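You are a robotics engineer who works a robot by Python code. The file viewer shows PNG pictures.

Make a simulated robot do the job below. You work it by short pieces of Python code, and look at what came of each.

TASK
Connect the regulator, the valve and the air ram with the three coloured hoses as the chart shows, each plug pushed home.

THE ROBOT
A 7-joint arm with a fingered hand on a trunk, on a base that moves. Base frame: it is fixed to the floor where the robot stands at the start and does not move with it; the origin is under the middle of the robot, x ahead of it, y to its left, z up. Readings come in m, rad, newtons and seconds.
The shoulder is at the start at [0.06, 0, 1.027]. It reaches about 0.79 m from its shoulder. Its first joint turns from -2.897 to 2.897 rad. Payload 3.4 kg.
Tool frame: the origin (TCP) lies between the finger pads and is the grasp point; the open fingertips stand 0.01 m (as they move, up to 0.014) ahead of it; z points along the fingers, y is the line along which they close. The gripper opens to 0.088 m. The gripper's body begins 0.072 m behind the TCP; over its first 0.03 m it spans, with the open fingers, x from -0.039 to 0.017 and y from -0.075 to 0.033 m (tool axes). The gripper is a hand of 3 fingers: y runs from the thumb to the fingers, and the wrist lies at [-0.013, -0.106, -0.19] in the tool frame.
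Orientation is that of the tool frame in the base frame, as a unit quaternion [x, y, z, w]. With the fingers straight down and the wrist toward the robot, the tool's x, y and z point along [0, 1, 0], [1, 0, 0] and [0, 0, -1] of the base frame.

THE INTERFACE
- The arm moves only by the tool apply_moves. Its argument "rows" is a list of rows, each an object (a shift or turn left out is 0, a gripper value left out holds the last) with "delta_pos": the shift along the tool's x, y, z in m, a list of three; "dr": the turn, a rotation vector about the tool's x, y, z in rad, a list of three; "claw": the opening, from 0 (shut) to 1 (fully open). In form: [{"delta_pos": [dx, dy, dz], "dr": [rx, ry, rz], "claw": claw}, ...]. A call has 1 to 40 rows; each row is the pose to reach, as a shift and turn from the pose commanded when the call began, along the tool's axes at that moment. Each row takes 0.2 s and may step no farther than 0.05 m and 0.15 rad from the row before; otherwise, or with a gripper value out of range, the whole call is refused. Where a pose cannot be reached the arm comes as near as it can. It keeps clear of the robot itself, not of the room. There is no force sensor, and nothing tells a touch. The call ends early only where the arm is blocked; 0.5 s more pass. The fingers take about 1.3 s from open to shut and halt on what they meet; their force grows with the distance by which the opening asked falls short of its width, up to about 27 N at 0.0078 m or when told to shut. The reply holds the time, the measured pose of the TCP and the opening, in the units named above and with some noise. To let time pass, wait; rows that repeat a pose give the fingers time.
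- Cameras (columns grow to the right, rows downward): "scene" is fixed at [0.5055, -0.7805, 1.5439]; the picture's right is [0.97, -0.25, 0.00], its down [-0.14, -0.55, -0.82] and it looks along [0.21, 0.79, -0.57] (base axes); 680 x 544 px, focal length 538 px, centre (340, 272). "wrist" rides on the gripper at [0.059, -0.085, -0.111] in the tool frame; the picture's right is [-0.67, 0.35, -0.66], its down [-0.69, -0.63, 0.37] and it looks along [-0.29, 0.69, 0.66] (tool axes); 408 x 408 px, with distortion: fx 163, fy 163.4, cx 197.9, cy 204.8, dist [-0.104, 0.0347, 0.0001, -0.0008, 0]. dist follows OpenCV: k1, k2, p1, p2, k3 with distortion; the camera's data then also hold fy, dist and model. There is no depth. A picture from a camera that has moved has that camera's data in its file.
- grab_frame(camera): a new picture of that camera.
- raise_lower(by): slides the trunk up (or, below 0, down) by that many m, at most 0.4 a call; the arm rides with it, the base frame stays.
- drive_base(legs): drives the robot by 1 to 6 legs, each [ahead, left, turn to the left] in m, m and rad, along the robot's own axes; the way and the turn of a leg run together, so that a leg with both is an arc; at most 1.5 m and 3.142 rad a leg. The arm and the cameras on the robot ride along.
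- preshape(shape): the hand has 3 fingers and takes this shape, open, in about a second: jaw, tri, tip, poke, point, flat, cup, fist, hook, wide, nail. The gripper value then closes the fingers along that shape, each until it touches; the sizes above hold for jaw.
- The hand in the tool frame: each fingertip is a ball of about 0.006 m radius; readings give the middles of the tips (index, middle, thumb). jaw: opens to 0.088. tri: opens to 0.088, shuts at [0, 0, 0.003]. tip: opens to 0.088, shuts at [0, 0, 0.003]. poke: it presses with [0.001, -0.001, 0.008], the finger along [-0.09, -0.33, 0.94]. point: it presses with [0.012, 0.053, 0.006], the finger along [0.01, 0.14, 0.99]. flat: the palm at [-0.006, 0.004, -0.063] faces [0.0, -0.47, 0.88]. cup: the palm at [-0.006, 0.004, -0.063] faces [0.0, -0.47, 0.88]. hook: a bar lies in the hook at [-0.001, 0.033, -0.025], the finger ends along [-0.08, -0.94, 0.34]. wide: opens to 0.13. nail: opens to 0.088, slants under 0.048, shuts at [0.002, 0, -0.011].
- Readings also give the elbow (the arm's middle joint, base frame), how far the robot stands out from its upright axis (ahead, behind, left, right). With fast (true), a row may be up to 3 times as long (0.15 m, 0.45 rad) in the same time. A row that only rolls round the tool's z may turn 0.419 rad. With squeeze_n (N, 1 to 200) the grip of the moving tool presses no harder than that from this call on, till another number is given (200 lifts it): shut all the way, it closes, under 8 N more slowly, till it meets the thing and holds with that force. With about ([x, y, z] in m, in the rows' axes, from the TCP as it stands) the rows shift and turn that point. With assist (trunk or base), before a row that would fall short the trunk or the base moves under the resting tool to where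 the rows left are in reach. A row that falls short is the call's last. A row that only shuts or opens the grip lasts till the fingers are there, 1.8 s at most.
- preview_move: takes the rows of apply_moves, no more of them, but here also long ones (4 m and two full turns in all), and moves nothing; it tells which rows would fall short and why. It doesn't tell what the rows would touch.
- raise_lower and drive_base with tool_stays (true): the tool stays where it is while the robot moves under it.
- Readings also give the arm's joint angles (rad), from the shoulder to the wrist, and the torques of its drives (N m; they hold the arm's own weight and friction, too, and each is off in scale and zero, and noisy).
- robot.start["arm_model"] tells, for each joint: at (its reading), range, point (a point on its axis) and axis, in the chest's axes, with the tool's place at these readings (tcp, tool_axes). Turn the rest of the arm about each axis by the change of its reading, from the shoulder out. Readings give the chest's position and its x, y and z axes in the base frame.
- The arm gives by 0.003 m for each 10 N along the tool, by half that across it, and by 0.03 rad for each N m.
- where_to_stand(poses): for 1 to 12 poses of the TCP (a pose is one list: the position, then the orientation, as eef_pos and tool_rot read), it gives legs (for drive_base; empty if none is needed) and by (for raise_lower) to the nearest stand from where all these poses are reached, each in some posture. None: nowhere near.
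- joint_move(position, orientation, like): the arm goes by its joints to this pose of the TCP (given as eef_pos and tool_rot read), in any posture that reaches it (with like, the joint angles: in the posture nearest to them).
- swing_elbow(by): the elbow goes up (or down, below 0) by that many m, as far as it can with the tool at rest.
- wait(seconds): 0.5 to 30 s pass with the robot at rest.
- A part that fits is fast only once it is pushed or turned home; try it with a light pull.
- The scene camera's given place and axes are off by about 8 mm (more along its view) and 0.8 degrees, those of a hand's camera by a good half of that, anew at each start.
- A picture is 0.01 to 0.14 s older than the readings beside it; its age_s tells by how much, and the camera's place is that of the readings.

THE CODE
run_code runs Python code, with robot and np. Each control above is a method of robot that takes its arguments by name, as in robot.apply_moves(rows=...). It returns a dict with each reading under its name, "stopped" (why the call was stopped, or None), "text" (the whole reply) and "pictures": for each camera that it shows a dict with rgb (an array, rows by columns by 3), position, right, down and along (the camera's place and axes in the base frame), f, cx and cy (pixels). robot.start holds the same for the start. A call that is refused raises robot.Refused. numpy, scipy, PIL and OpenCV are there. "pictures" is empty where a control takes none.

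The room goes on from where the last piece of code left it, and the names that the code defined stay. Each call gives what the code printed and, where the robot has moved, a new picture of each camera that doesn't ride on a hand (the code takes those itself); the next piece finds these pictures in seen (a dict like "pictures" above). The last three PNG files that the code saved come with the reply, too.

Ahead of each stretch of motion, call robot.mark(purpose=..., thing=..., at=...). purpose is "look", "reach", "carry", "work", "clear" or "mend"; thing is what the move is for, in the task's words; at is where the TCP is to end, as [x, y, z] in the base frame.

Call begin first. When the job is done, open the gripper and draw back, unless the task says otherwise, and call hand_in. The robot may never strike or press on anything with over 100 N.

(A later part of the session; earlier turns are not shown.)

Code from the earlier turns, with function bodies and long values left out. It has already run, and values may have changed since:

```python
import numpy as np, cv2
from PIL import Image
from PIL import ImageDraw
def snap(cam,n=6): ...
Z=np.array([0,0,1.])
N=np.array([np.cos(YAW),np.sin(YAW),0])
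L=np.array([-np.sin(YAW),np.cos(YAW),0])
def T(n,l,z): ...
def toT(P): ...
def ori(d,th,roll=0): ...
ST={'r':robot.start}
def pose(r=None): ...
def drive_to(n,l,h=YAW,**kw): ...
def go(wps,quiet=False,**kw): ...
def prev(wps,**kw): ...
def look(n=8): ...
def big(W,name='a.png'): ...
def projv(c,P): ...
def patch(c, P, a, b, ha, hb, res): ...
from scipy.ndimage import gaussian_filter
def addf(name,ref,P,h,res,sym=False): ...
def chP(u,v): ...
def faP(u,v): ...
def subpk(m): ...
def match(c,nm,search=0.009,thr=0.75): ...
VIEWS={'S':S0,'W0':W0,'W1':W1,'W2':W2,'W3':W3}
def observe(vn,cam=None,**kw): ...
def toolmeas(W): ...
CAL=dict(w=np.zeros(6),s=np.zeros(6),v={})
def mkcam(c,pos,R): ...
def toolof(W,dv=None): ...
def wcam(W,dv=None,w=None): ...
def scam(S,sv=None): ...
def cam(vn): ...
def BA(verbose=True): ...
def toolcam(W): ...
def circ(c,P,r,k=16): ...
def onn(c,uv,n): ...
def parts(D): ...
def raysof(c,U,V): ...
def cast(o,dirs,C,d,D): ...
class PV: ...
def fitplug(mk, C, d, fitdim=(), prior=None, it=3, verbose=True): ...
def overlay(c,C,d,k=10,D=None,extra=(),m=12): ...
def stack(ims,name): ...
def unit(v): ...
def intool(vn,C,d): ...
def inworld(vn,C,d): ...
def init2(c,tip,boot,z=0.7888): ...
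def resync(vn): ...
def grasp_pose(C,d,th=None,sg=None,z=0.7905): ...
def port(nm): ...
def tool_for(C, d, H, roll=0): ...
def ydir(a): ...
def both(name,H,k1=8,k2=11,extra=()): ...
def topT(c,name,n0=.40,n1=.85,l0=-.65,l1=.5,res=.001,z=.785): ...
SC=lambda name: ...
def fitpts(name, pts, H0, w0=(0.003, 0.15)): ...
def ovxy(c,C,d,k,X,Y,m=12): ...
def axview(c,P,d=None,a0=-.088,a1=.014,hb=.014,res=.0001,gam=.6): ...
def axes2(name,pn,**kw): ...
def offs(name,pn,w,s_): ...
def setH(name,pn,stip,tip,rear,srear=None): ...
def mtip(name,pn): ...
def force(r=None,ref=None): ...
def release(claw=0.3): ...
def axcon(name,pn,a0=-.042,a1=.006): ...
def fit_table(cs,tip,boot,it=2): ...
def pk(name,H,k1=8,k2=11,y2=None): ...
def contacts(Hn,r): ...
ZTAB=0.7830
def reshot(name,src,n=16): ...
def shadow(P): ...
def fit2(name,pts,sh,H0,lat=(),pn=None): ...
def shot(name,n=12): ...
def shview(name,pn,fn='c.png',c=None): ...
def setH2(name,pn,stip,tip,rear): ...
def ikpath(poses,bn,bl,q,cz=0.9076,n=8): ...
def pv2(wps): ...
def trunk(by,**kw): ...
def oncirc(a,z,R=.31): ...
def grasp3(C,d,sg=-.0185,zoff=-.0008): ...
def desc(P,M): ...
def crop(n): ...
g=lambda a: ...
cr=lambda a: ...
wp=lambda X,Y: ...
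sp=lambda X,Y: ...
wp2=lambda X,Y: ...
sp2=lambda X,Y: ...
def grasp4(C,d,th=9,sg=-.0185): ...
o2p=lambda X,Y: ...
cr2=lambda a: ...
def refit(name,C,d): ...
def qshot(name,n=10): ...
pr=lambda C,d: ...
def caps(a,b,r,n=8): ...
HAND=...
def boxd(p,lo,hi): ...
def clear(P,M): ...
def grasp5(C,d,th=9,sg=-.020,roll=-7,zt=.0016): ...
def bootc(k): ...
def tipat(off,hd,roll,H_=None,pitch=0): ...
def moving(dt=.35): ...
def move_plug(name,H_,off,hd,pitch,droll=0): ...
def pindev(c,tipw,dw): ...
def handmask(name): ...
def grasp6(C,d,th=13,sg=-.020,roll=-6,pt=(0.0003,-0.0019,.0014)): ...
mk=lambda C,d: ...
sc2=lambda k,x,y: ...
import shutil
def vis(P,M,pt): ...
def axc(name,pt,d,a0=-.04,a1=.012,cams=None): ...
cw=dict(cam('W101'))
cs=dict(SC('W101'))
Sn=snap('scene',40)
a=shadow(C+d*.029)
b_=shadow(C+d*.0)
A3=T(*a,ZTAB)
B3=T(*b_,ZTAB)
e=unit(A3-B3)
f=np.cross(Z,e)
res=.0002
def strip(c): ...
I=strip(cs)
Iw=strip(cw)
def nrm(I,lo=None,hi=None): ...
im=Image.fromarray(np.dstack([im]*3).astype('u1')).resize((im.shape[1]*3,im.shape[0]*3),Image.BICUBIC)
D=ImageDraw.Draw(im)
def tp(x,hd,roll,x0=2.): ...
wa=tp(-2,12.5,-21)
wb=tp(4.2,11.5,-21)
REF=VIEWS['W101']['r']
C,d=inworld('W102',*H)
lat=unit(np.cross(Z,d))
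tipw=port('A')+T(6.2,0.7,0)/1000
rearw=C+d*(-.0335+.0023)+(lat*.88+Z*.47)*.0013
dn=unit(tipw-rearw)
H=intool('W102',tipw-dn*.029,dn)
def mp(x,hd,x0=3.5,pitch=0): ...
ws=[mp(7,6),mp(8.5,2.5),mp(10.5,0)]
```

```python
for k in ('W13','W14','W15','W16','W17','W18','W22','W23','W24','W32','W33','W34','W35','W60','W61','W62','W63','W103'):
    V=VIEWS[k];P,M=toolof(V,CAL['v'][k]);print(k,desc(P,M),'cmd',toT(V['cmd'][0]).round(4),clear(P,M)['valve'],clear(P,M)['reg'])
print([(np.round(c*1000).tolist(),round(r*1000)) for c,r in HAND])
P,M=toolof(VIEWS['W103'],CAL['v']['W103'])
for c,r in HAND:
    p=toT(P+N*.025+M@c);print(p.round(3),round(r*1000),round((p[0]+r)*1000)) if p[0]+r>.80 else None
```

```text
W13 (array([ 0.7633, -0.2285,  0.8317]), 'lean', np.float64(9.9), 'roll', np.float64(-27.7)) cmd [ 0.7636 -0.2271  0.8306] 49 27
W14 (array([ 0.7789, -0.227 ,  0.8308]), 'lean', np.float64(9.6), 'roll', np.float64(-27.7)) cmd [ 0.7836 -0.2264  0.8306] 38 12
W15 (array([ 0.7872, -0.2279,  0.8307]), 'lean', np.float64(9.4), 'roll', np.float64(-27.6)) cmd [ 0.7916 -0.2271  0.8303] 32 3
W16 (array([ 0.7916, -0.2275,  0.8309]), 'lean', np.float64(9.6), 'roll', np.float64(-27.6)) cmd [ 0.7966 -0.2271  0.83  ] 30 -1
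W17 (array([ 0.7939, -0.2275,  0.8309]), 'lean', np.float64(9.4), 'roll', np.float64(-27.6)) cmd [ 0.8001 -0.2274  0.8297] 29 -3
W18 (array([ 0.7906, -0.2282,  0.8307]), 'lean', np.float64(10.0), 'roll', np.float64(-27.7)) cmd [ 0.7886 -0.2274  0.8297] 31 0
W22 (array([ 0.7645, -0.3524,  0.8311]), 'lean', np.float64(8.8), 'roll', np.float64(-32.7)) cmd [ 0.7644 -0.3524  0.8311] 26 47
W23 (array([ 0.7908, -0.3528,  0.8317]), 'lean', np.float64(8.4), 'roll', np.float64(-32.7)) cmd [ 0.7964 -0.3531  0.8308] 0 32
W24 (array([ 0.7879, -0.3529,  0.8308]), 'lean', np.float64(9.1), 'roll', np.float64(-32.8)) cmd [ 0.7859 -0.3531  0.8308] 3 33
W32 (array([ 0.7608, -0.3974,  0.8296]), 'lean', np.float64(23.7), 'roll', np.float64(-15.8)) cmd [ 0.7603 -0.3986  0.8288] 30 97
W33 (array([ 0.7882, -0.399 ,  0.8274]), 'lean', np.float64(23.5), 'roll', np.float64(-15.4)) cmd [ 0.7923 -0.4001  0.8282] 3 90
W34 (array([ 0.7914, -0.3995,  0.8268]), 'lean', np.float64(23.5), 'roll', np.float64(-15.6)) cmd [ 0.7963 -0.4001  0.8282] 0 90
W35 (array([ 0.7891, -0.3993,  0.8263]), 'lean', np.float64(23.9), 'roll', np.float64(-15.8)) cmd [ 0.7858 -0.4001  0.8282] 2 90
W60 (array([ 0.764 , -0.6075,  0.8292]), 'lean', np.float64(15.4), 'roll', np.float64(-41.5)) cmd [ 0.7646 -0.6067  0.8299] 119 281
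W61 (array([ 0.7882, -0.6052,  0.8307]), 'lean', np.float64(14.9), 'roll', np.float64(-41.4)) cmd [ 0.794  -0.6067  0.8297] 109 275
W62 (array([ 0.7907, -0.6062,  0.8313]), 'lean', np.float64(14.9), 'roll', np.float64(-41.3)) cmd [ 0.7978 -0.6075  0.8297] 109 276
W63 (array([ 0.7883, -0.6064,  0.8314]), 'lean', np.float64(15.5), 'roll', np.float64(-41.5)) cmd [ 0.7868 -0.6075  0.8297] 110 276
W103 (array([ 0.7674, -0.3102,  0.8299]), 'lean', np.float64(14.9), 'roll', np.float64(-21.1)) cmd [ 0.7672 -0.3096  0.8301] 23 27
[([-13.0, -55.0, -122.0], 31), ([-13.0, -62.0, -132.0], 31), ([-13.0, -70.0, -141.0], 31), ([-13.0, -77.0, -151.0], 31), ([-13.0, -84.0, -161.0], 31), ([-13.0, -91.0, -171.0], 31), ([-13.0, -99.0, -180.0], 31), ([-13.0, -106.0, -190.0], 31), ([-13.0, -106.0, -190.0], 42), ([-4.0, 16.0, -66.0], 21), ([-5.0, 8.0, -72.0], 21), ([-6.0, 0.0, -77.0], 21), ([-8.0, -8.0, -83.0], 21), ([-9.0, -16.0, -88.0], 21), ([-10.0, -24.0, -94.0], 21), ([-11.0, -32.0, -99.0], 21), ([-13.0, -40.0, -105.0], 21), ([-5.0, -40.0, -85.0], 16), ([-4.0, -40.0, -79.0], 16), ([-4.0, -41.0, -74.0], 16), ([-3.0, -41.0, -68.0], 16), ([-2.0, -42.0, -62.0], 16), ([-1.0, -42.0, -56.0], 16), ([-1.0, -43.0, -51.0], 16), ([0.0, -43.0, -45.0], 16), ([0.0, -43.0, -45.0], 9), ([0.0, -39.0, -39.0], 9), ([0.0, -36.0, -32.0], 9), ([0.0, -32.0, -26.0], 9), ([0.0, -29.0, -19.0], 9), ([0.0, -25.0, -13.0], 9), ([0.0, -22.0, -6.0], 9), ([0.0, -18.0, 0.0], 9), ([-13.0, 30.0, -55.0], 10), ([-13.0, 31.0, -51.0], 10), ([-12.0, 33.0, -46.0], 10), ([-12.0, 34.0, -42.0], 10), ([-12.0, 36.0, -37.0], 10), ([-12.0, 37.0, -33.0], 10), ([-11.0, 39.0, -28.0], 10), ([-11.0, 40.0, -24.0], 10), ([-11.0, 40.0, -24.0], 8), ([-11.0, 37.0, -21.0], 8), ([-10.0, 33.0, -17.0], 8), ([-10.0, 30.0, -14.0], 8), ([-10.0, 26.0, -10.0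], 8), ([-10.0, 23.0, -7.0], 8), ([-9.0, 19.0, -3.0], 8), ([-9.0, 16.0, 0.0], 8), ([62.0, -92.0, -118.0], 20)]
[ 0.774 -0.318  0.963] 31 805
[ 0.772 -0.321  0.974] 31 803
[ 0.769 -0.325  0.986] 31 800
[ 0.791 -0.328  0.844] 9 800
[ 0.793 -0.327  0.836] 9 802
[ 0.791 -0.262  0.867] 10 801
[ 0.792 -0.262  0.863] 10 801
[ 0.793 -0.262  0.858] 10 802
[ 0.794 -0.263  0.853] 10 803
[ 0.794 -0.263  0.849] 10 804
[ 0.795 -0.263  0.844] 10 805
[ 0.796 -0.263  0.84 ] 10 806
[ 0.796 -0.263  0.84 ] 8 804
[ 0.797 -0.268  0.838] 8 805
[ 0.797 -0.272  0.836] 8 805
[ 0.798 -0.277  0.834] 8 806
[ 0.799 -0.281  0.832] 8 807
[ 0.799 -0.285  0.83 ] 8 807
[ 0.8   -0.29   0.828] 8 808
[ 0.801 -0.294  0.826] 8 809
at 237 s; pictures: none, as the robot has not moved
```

```python
P,M=ST['cmd'];REF=VIEWS['W103']['r']
P1=P+T(.020,.0004,0);P2=P+T(.0285,.0004,0)
robot.mark(purpose='work',thing='red plug into port A',at=[float(v) for v in P2])
go([(P1,M,None,.004),(P2,M,None,.003)],squeeze_n=27)
print('force',force(ref=REF))
qshot('W104');mtip('W104','A')
stack([np.hstack([cr2(VIEWS[k]['rgb']) for k in ('W103','W104')])],'c.png')
stack([axview(cam('W104'),port('A'))[0],axview(SC('W104'),port('A'))[0],axview(cam('W104'),port('P'))[0],axview(SC('W104'),port('P'))[0]],'b.png')
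```

```text
t 239.3 stop None TCP(T) [ 0.791  -0.3098  0.8275] gap 0.0076 q [ 0.32  0.94  0.26  1.01  0.12  1.07 -1.94] base [0.2535, -0.1681, 0.38]
  err(T) mm [-4.7015 -0.5936 -2.6062] rot [-0.0015  0.0077  0.    ] rows 9
force [10.7902 -0.5137  5.5982]
 drift 13
W104 2 ['lP', 'lB']
 off mm [-5.1809 -0.8549 -1.7513] tips [[0.0067, 0.0092, 0.002], [-0.0093, 0.0107, 0.0042], [0.0038, -0.0096, 0.0025]]
model tip [33.8159 -0.4912 -2.1562] [ 1.      0.0008 -0.008 ]
at 239 s; pictures: scene, c.png, b.png
```

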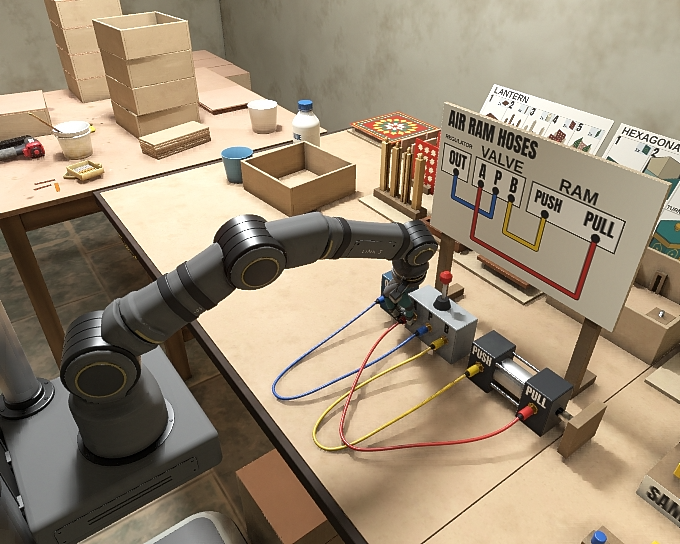

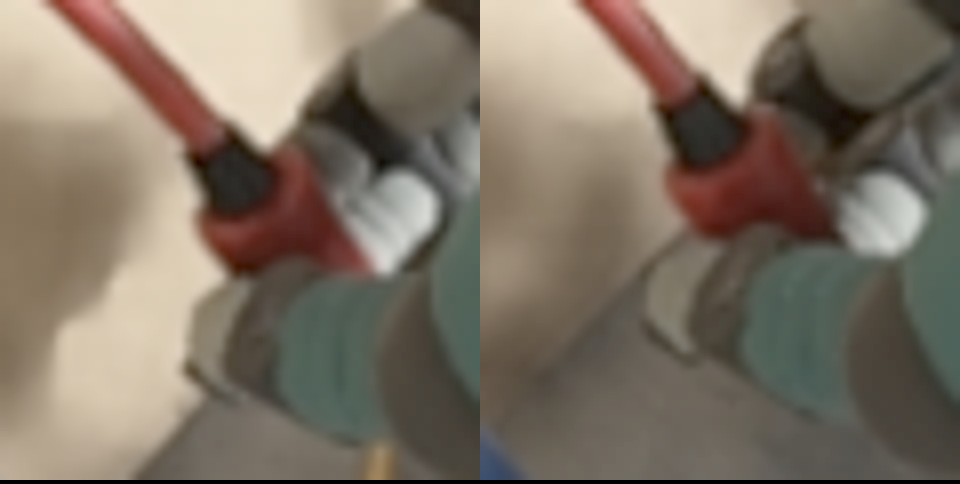

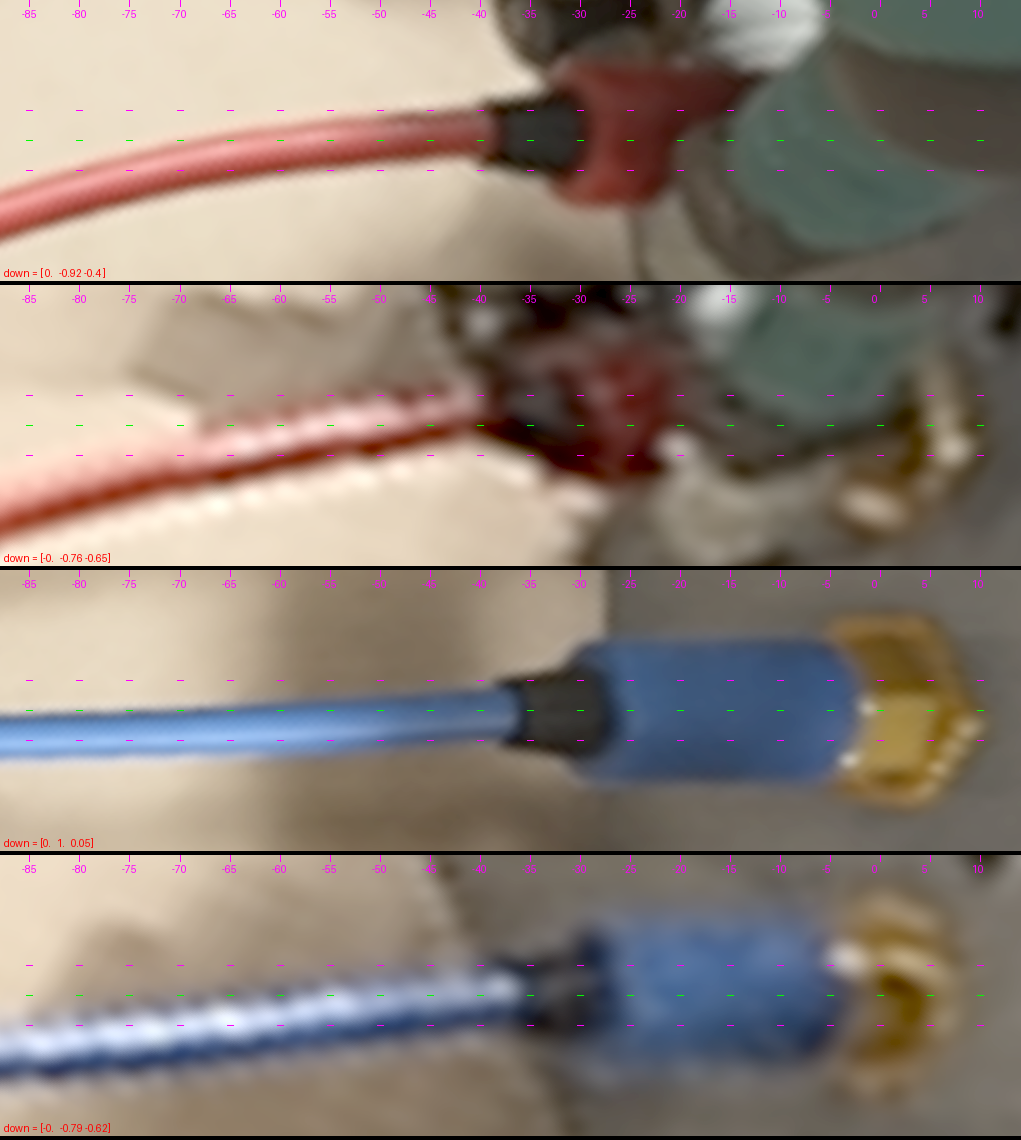

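```python
Pa,Ma=toolof(VIEWS['W104'],CAL['v']['W104']);Pc,Mc=ST['cmd']
Pr=pose(VIEWS['W104']['r'])[0];print(toT(Pa),toT(Pr),toT(Pc),toT(port('A')))
Mn=ori(N,11,-21)
Pn=port('A')+T(-.0233,-.0004,-.0001)-Mn@np.array([0,-.0008,.0016]);Pn=Pn+N*(port('A')@N-.0233-Pn@N)
print(desc(Pn,Mn),clear(Pn,Mn),clear(Pn+N*.008,Mn))
P1=Pa-N*.003+Z*.0005
robot.mark(purpose='mend',thing='red plug in port A',at=[float(v) for v in Pn])
go([(P1,Mc,0.0,.005),(P1,Mc,0.25),(Pn,Mn,0.25)],squeeze_n=16)
shot('W105')
stack([np.hstack([cr2(VIEWS[k]['rgb']) for k in ('W84','W105')])],'c.png');print(bootc('W105'))
stack([axview(cam('W105'),port('A'))[0],axview(SC('W105'),port('A'))[0],axview(cam('W105'),port('P'))[0]],'b.png')
```

```text
[ 0.7905 -0.3101  0.8284] [ 0.791  -0.3098  0.8275] [ 0.7957 -0.3092  0.8301] [ 0.8061 -0.3092  0.8304]
(array([ 0.7828, -0.3083,  0.8314]), 'lean', np.float64(11.0), 'roll', np.float64(-21.0)) {'lever': 39, 'knob': 28, 'valve': 7, 'reg': 9, 'Pplug': 13, 'OUTplug': 17, 'table': 37} {'lever': 33, 'knob': 21, 'valve': -1, 'reg': 2, 'Pplug': 13, 'OUTplug': 17, 'table': 37}
t 241.4 stop None TCP(T) [ 0.7834 -0.3084  0.8329] gap 0.022 q [ 0.31  0.93  0.25  1.01  0.12  1.1  -1.87] base [0.2535, -0.1681, 0.38]
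  err(T) mm [ 0.6375 -0.127   1.4567] rot [-0.0042 -0.004  -0.0024] rows 4
W105 2 ['lP', 'lB']
 off mm [0.4692 0.1942 0.7614] rot [-0.0038 -0.0033 -0.002 ] tips [[0.0049, 0.017, 0.0026], [-0.0087, 0.0168, 0.0031], [0.0002, -0.0178, 0.0028]] tq [-0.31, -11.89, 0.85, -4.43, 0.16, 0.04, 0.04]
[186.81 224.13   1.41   2.69]
at 241 s; pictures: scene, c.png, b.png
```

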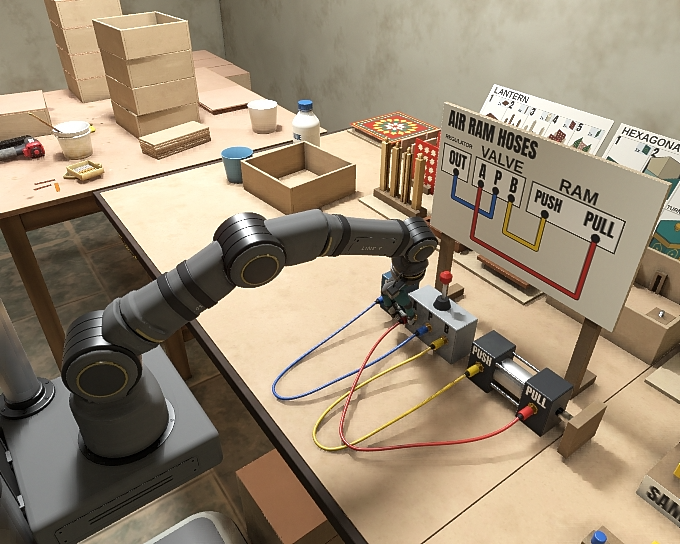

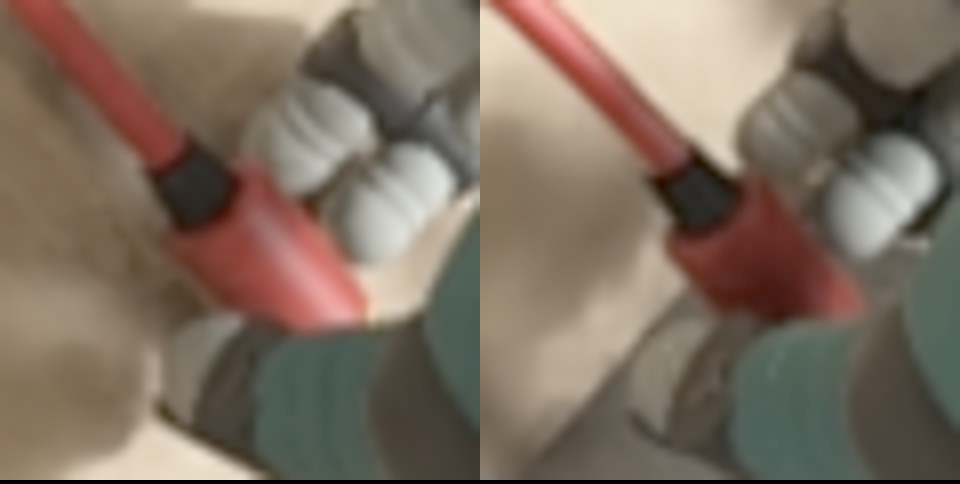

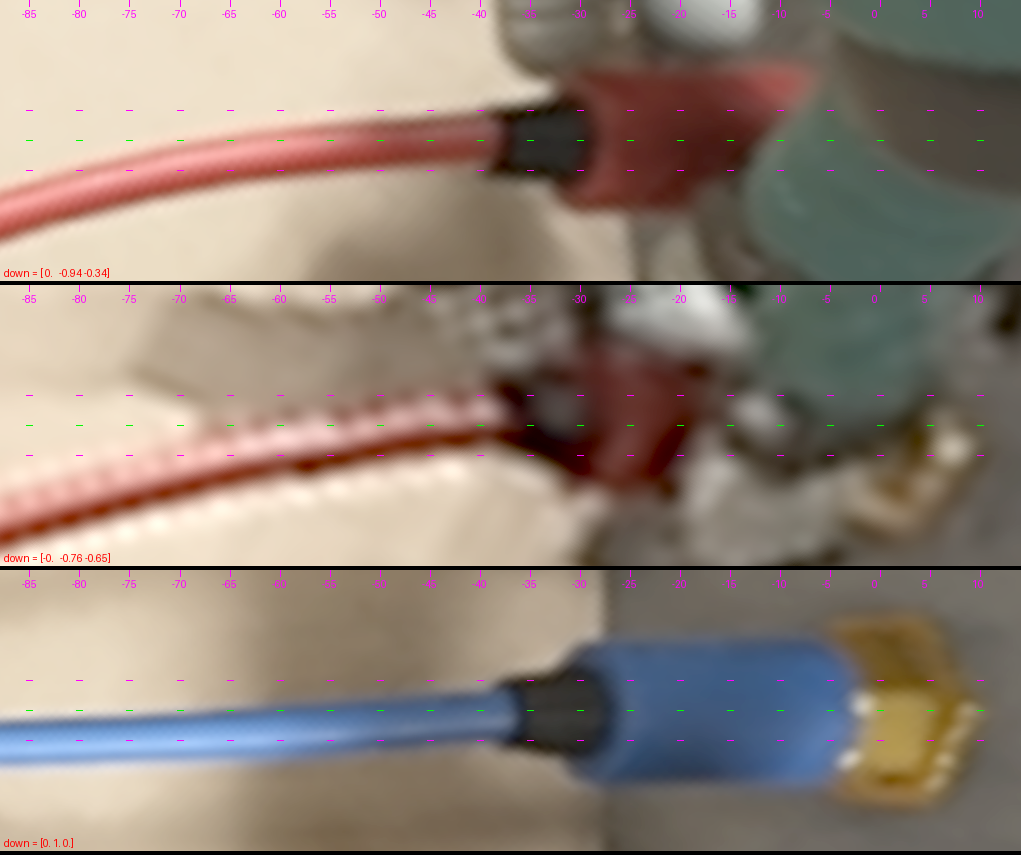

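```python
P,M=ST['cmd'];REF=VIEWS['W105']['r']
P2=P+T(.013,0,.0003)
robot.mark(purpose='work',thing='red plug home in port A',at=[float(v) for v in P2])
go([(P,M,0.0),(P2,M,0.0,.003)],squeeze_n=27)
print('force',force(ref=REF))
qshot('W106');print(bootc('W106'))
stack([np.hstack([cr2(VIEWS[k]['rgb']) for k in ('W104','W106')])],'c.png')
stack([axview(cam('W106'),port('A'))[0],axview(SC('W106'),port('A'))[0],axview(cam('W106'),port('P'))[0],axview(SC('W106'),port('P'))[0]],'b.png')
```

```text
t 243.6 stop None TCP(T) [ 0.7901 -0.3098  0.8331] gap 0.0097 q [ 0.29  0.99  0.24  0.91  0.11  1.16 -1.86] base [0.2534, -0.1682, 0.38]
  err(T) mm [-5.6225 -1.5487  1.3567] rot [-0.0027  0.0087  0.0014] rows 6
force [18.1635  0.1551  1.0126]
 drift 3
W106 2 ['lP', 'lB']
 off mm [-6.5932 -0.1721 -0.4317] tips [[0.0051, 0.0106, 0.0035], [-0.0093, 0.0113, 0.0023], [0.003, -0.0104, 0.0024]]
[185.79 220.4    3.05  -0.82]
at 244 s; pictures: scene, c.png, b.png
```

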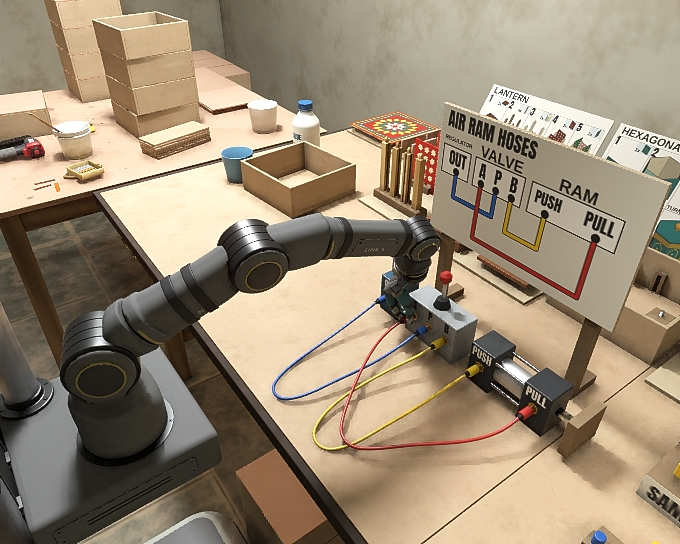

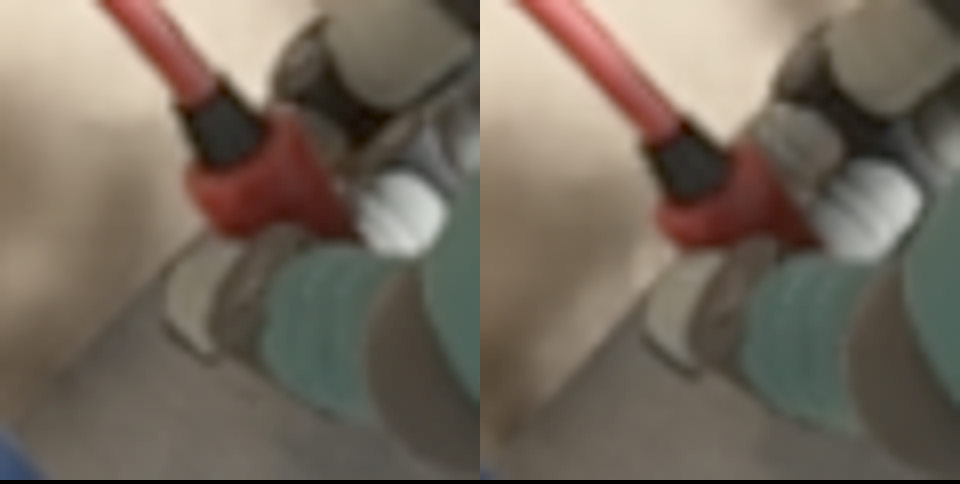

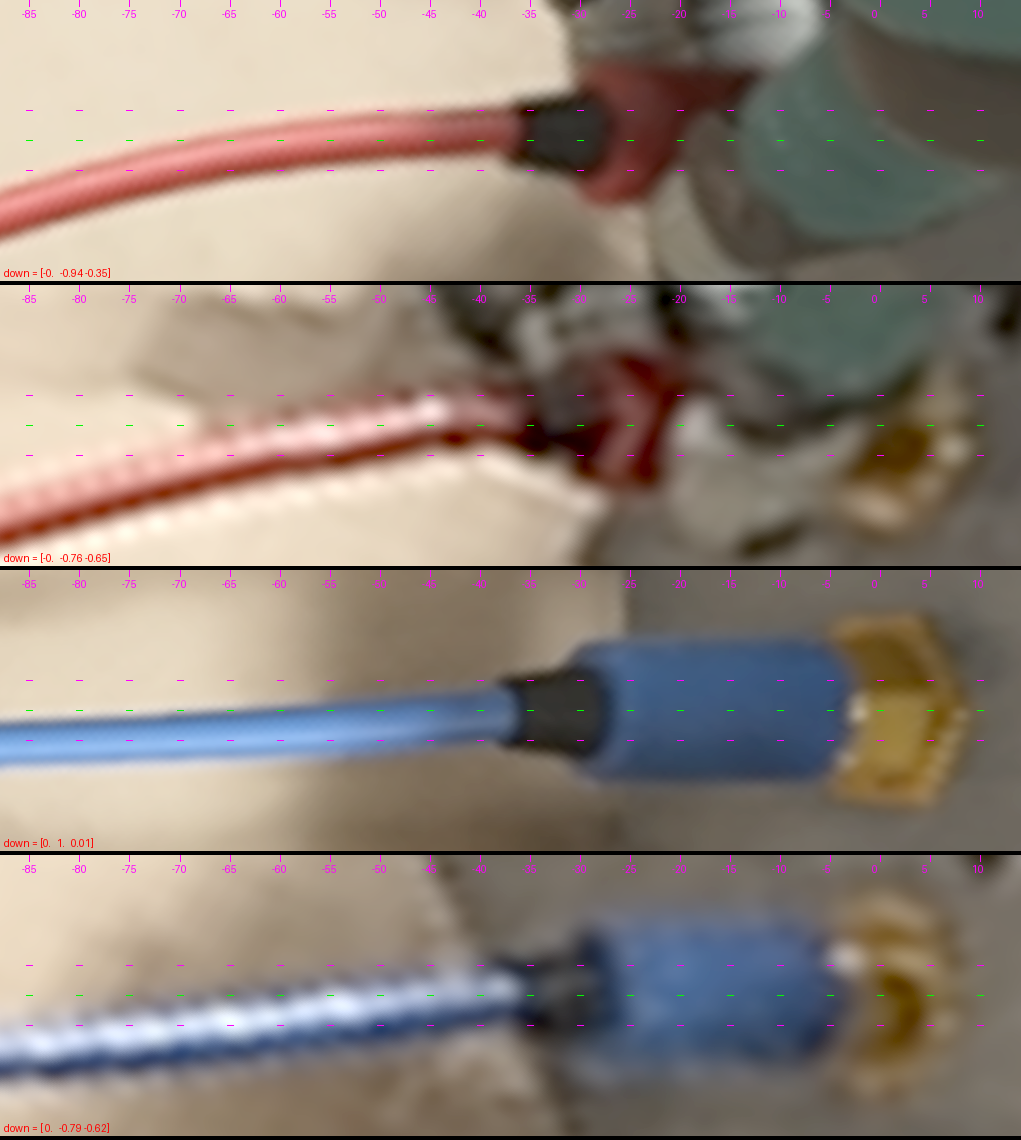

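```python
P,M=ST['cmd']
P3=P+T(-.014,0,-.0003)
robot.mark(purpose='work',thing='light pull on red plug in port A',at=[float(v) for v in P3])
go([(P3,M,0.0,.004)])
print('force',force(ref=REF))
qshot('W107');print(bootc('W107'))
stack([np.hstack([cr2(VIEWS[k]['rgb']) for k in ('W106','W107')])],'c.png')
stack([axview(cam('W107'),port('A'))[0],axview(SC('W107'),port('A'))[0],axview(cam('W107'),port('P'))[0]],'b.png')
```

```text
t 244.8 stop None TCP(T) [ 0.7863 -0.3094  0.8314] gap 0.0093 q [ 0.31  0.93  0.25  1.01  0.12  1.1  -1.87] base [0.2539, -0.168, 0.38]
  err(T) mm [ 4.5656 -1.1497 -0.0433] rot [-0.0048 -0.0083 -0.0037] rows 4
force [-6.6401  0.1719  0.1133]
 drift 10
W107 2 ['lP', 'lB']
 off mm [ 3.7188 -0.7299 -0.099 ] tips [[0.0041, 0.0105, 0.004], [-0.0093, 0.0121, 0.0033], [0.0, -0.01, 0.002]]
[188.5  223.06   3.38   2.97]
at 245 s; pictures: scene, c.png, b.png
```

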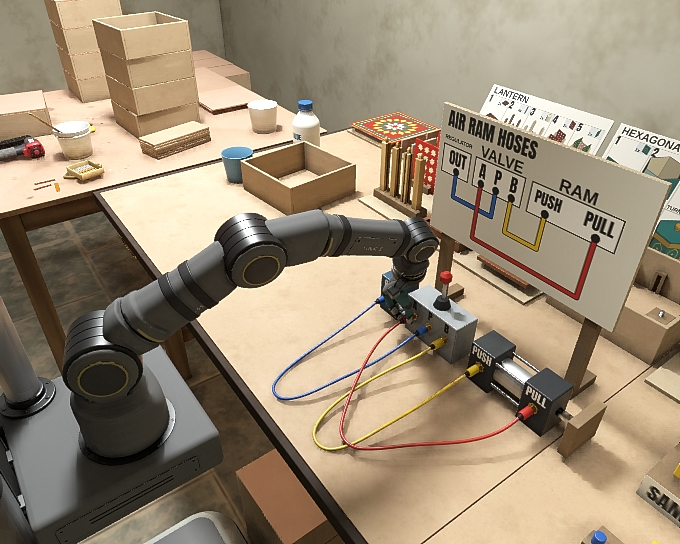

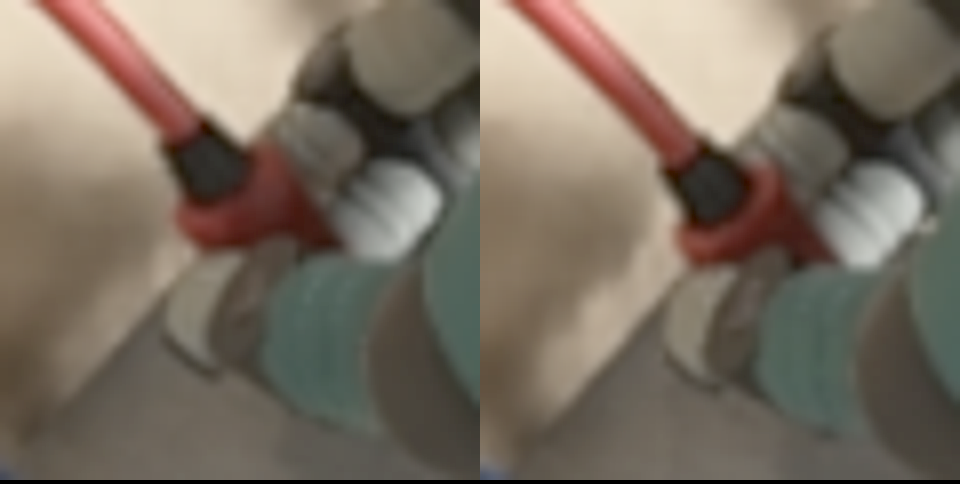

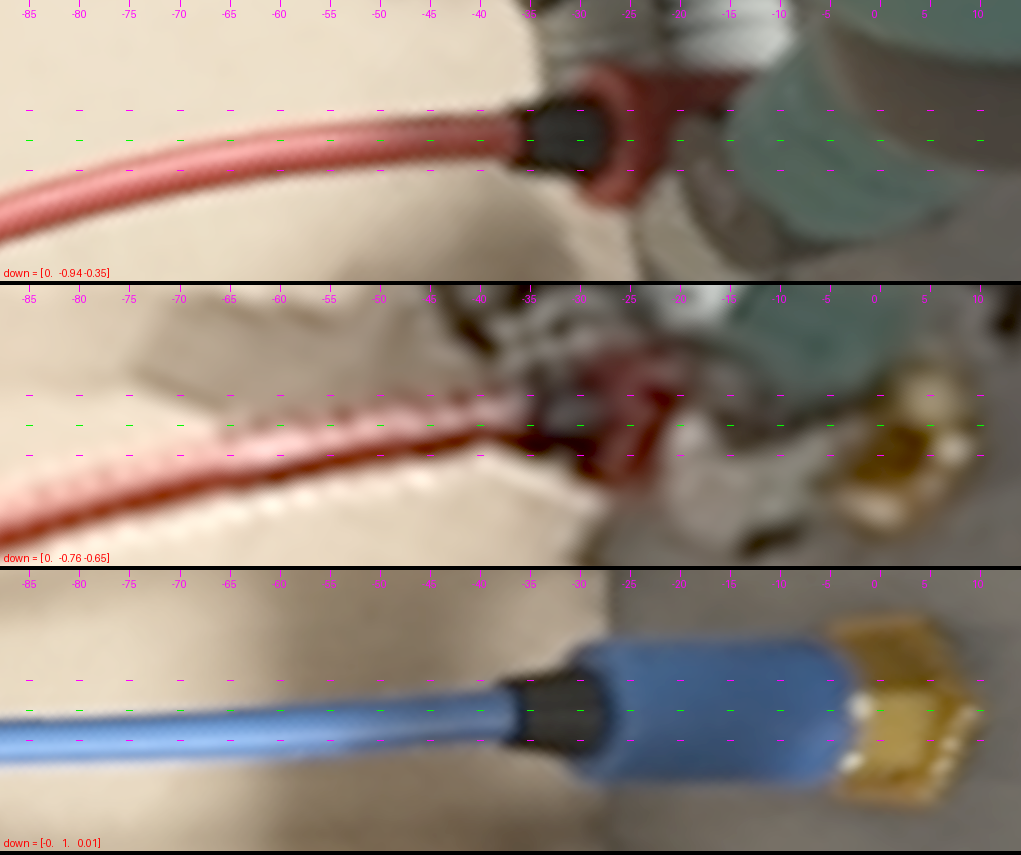

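```python
P,M=ST['cmd'];ST['cmd']=(P,M)
Pq=P+N*.003
wps=[(Pq,M,0.0),(Pq,M,0.3),(Pq-M[:,2]*.014-N*.003,M,0.3,.014),(Pq-M[:,2]*.04-N*.02,M,0.3,.026),(T(.725,-.29,.915),ori(N,12,-12),0.6),(T(.65,-.28,.98),ori(N,12,0),1.0)]
for w_ in wps:print(desc(w_[0],w_[1]),clear(w_[0],w_[1]))
pv2(wps)
robot.mark(purpose='clear',thing='red plug in port A',at=[float(v) for v in wps[-1][0]])
go(wps,squeeze_n=16)
shot('W108')
S=snap('scene',30);cs=dict(SC('W108'));cs['rgb']=S['rgb']
stack([axview(cs,port(p),a0=-.06,hb=.012)[0] for p in('OUT','A','P','B','PUSH','PULL')],'b.png')
Image.fromarray(g(np.array(Image.fromarray(S['rgb'][80:500,250:680]).resize((1290,1260),Image.BICUBIC)))).save('a.png')
Image.fromarray(g(np.array(Image.fromarray(VIEWS['W108']['rgb']).resize((1224,1224),Image.BICUBIC)))).save('c.png')
```

```text
(array([ 0.7848, -0.3083,  0.8314]), 'lean', np.float64(11.0), 'roll', np.float64(-21.0)) {'lever': 38, 'knob': 26, 'valve': 5, 'reg': 8, 'Pplug': 13, 'OUTplug': 17, 'table': 37}
(array([ 0.7848, -0.3083,  0.8314]), 'lean', np.float64(11.0), 'roll', np.float64(-21.0)) {'lever': 38, 'knob': 26, 'valve': 5, 'reg': 8, 'Pplug': 13, 'OUTplug': 17, 'table': 37}
(array([ 0.7791, -0.3033,  0.8443]), 'lean', np.float64(11.0), 'roll', np.float64(-21.0)) {'lever': 46, 'knob': 28, 'valve': 11, 'reg': 12, 'Pplug': 21, 'OUTplug': 17, 'table': 50}
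(array([ 0.7571, -0.2942,  0.8681]), 'lean', np.float64(11.0), 'roll', np.float64(-21.0)) {'lever': 70, 'knob': 46, 'valve': 33, 'reg': 34, 'Pplug': 45, 'OUTplug': 33, 'table': 74}
(array([ 0.725, -0.29 ,  0.915]), 'lean', np.float64(12.0), 'roll', np.float64(-12.0)) {'lever': 103, 'knob': 80, 'valve': 75, 'reg': 76, 'Pplug': 92, 'OUTplug': 85, 'table': 124}
(array([ 0.65, -0.28,  0.98]), 'lean', np.float64(12.0), 'roll', np.float64(-0.0)) {'lever': 181, 'knob': 167, 'valve': 176, 'reg': 174, 'Pplug': 184, 'OUTplug': 177, 'table': 189}
8 every row is in reach

t 248.3 stop None TCP(T) [ 0.6517 -0.2783  0.9799] gap 0.082 q [ 0.7   0.29  0.43  1.62  0.57  1.3  -2.09] base [0.2536, -0.1681, 0.38]
  err(T) mm [ 1.7178  1.7264 -0.1   ] rot [-0.0067 -0.0052 -0.0069] rows 11
W108 3 ['lA', 'lP', 'lB']
 off mm [ 0.9227  2.4141 -0.5423] rot [-0.0067 -0.0053 -0.0064] tips [[0.0053, 0.0477, 0.0032], [-0.0085, 0.0507, 0.0043], [0.0009, -0.049, 0.0009]] tq [0.25, -7.6, 0.8, -4.52, 0.58, 0.15, 0.07]
at 248 s; pictures: scene, b.png, a.png, c.png
```

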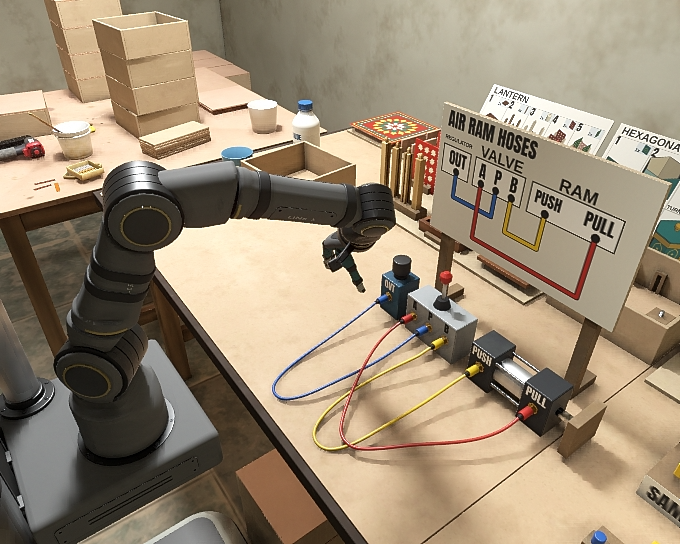

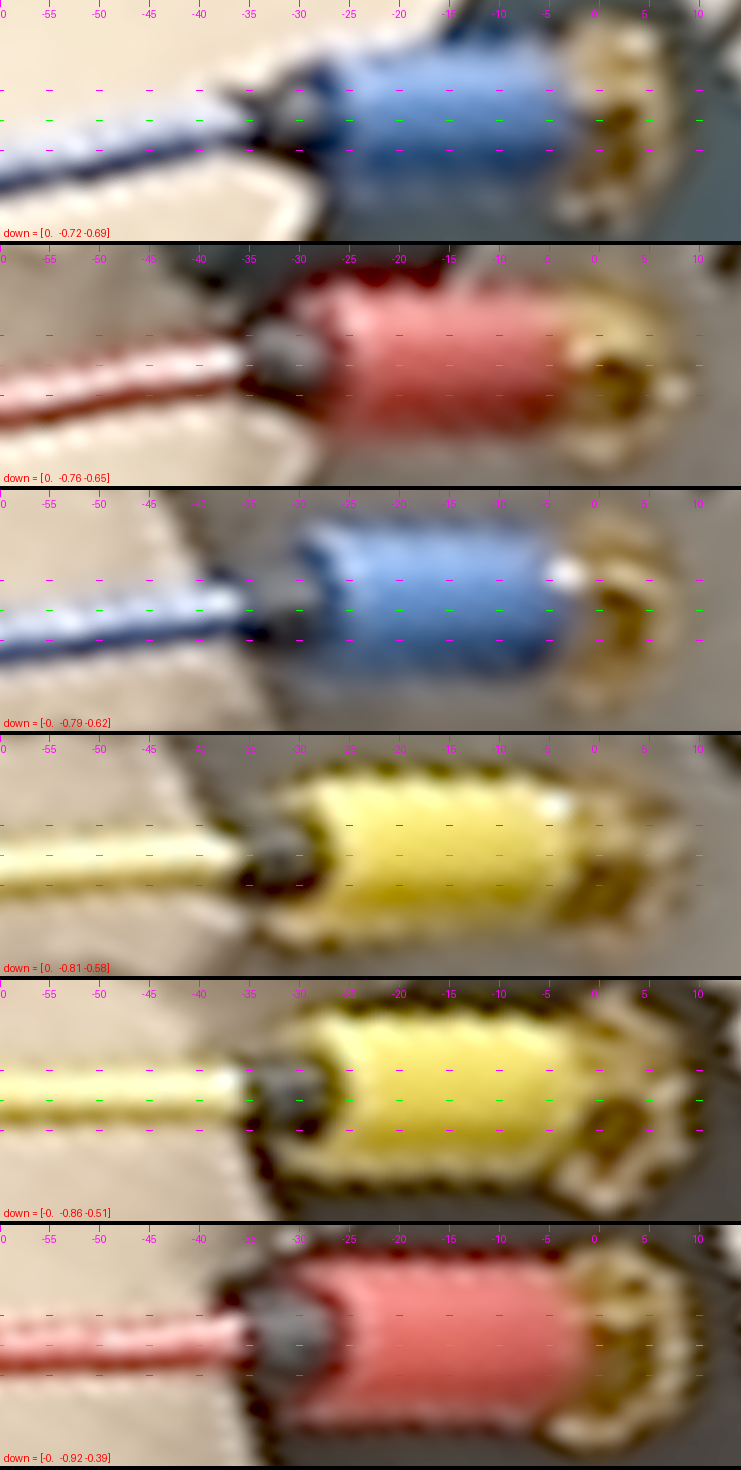

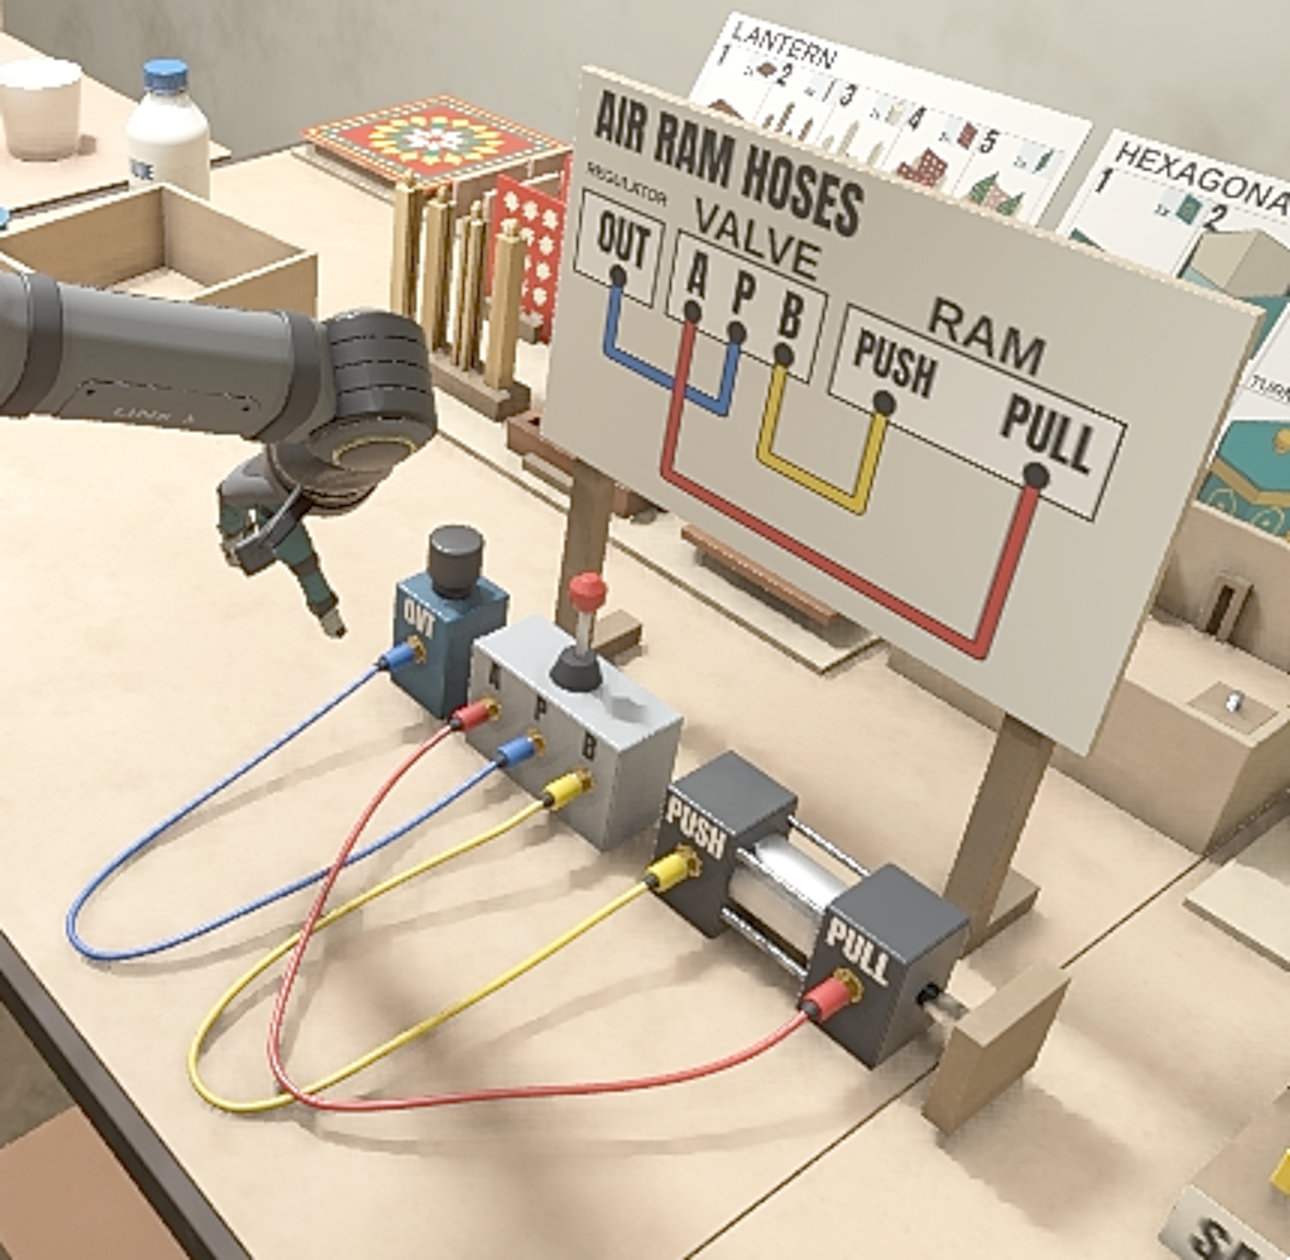

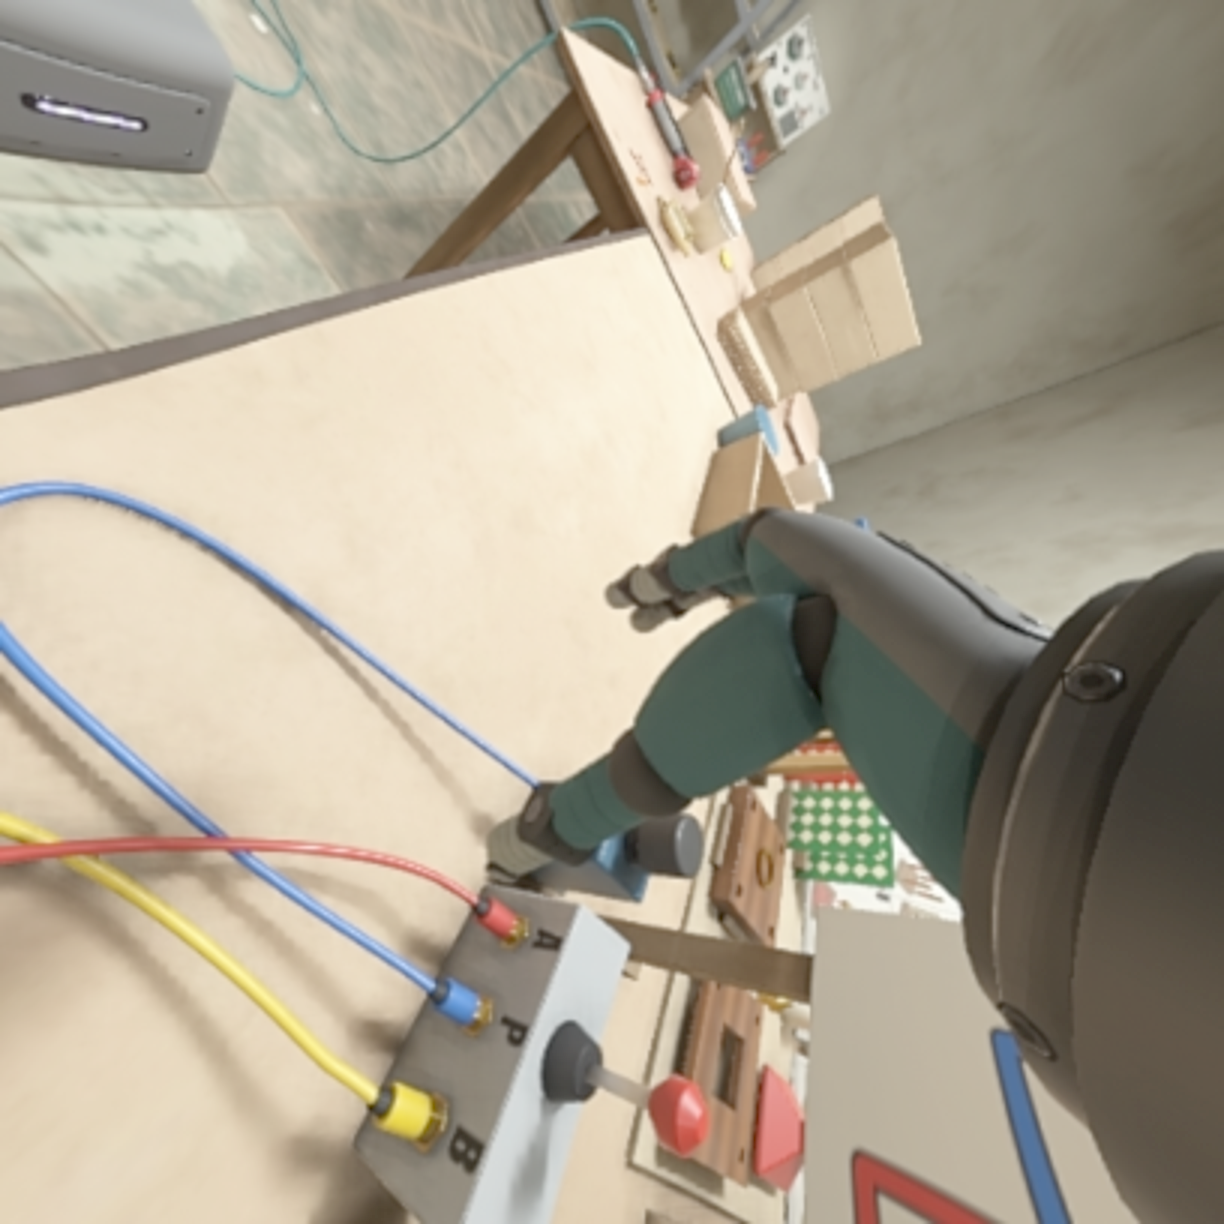

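```python
s0=robot.start['pictures']['scene']['rgb'];s1=S['rgb']
df=np.abs(gaussian_filter(s1.astype(float)/s1.mean()-s0.astype(float)/s0.mean(),(1,1,0))).max(2)
stack([np.hstack([s0,s1]),np.dstack([np.clip(df*400,0,255).astype('u1')]*3)],'a.png')
stack([np.hstack([np.array(Image.fromarray(a[240:470,370:620]).resize((750,690),Image.BICUBIC)) for a in(s0,s1)])],'b.png')
```

```text
at 248 s; pictures: a.png, b.png
```

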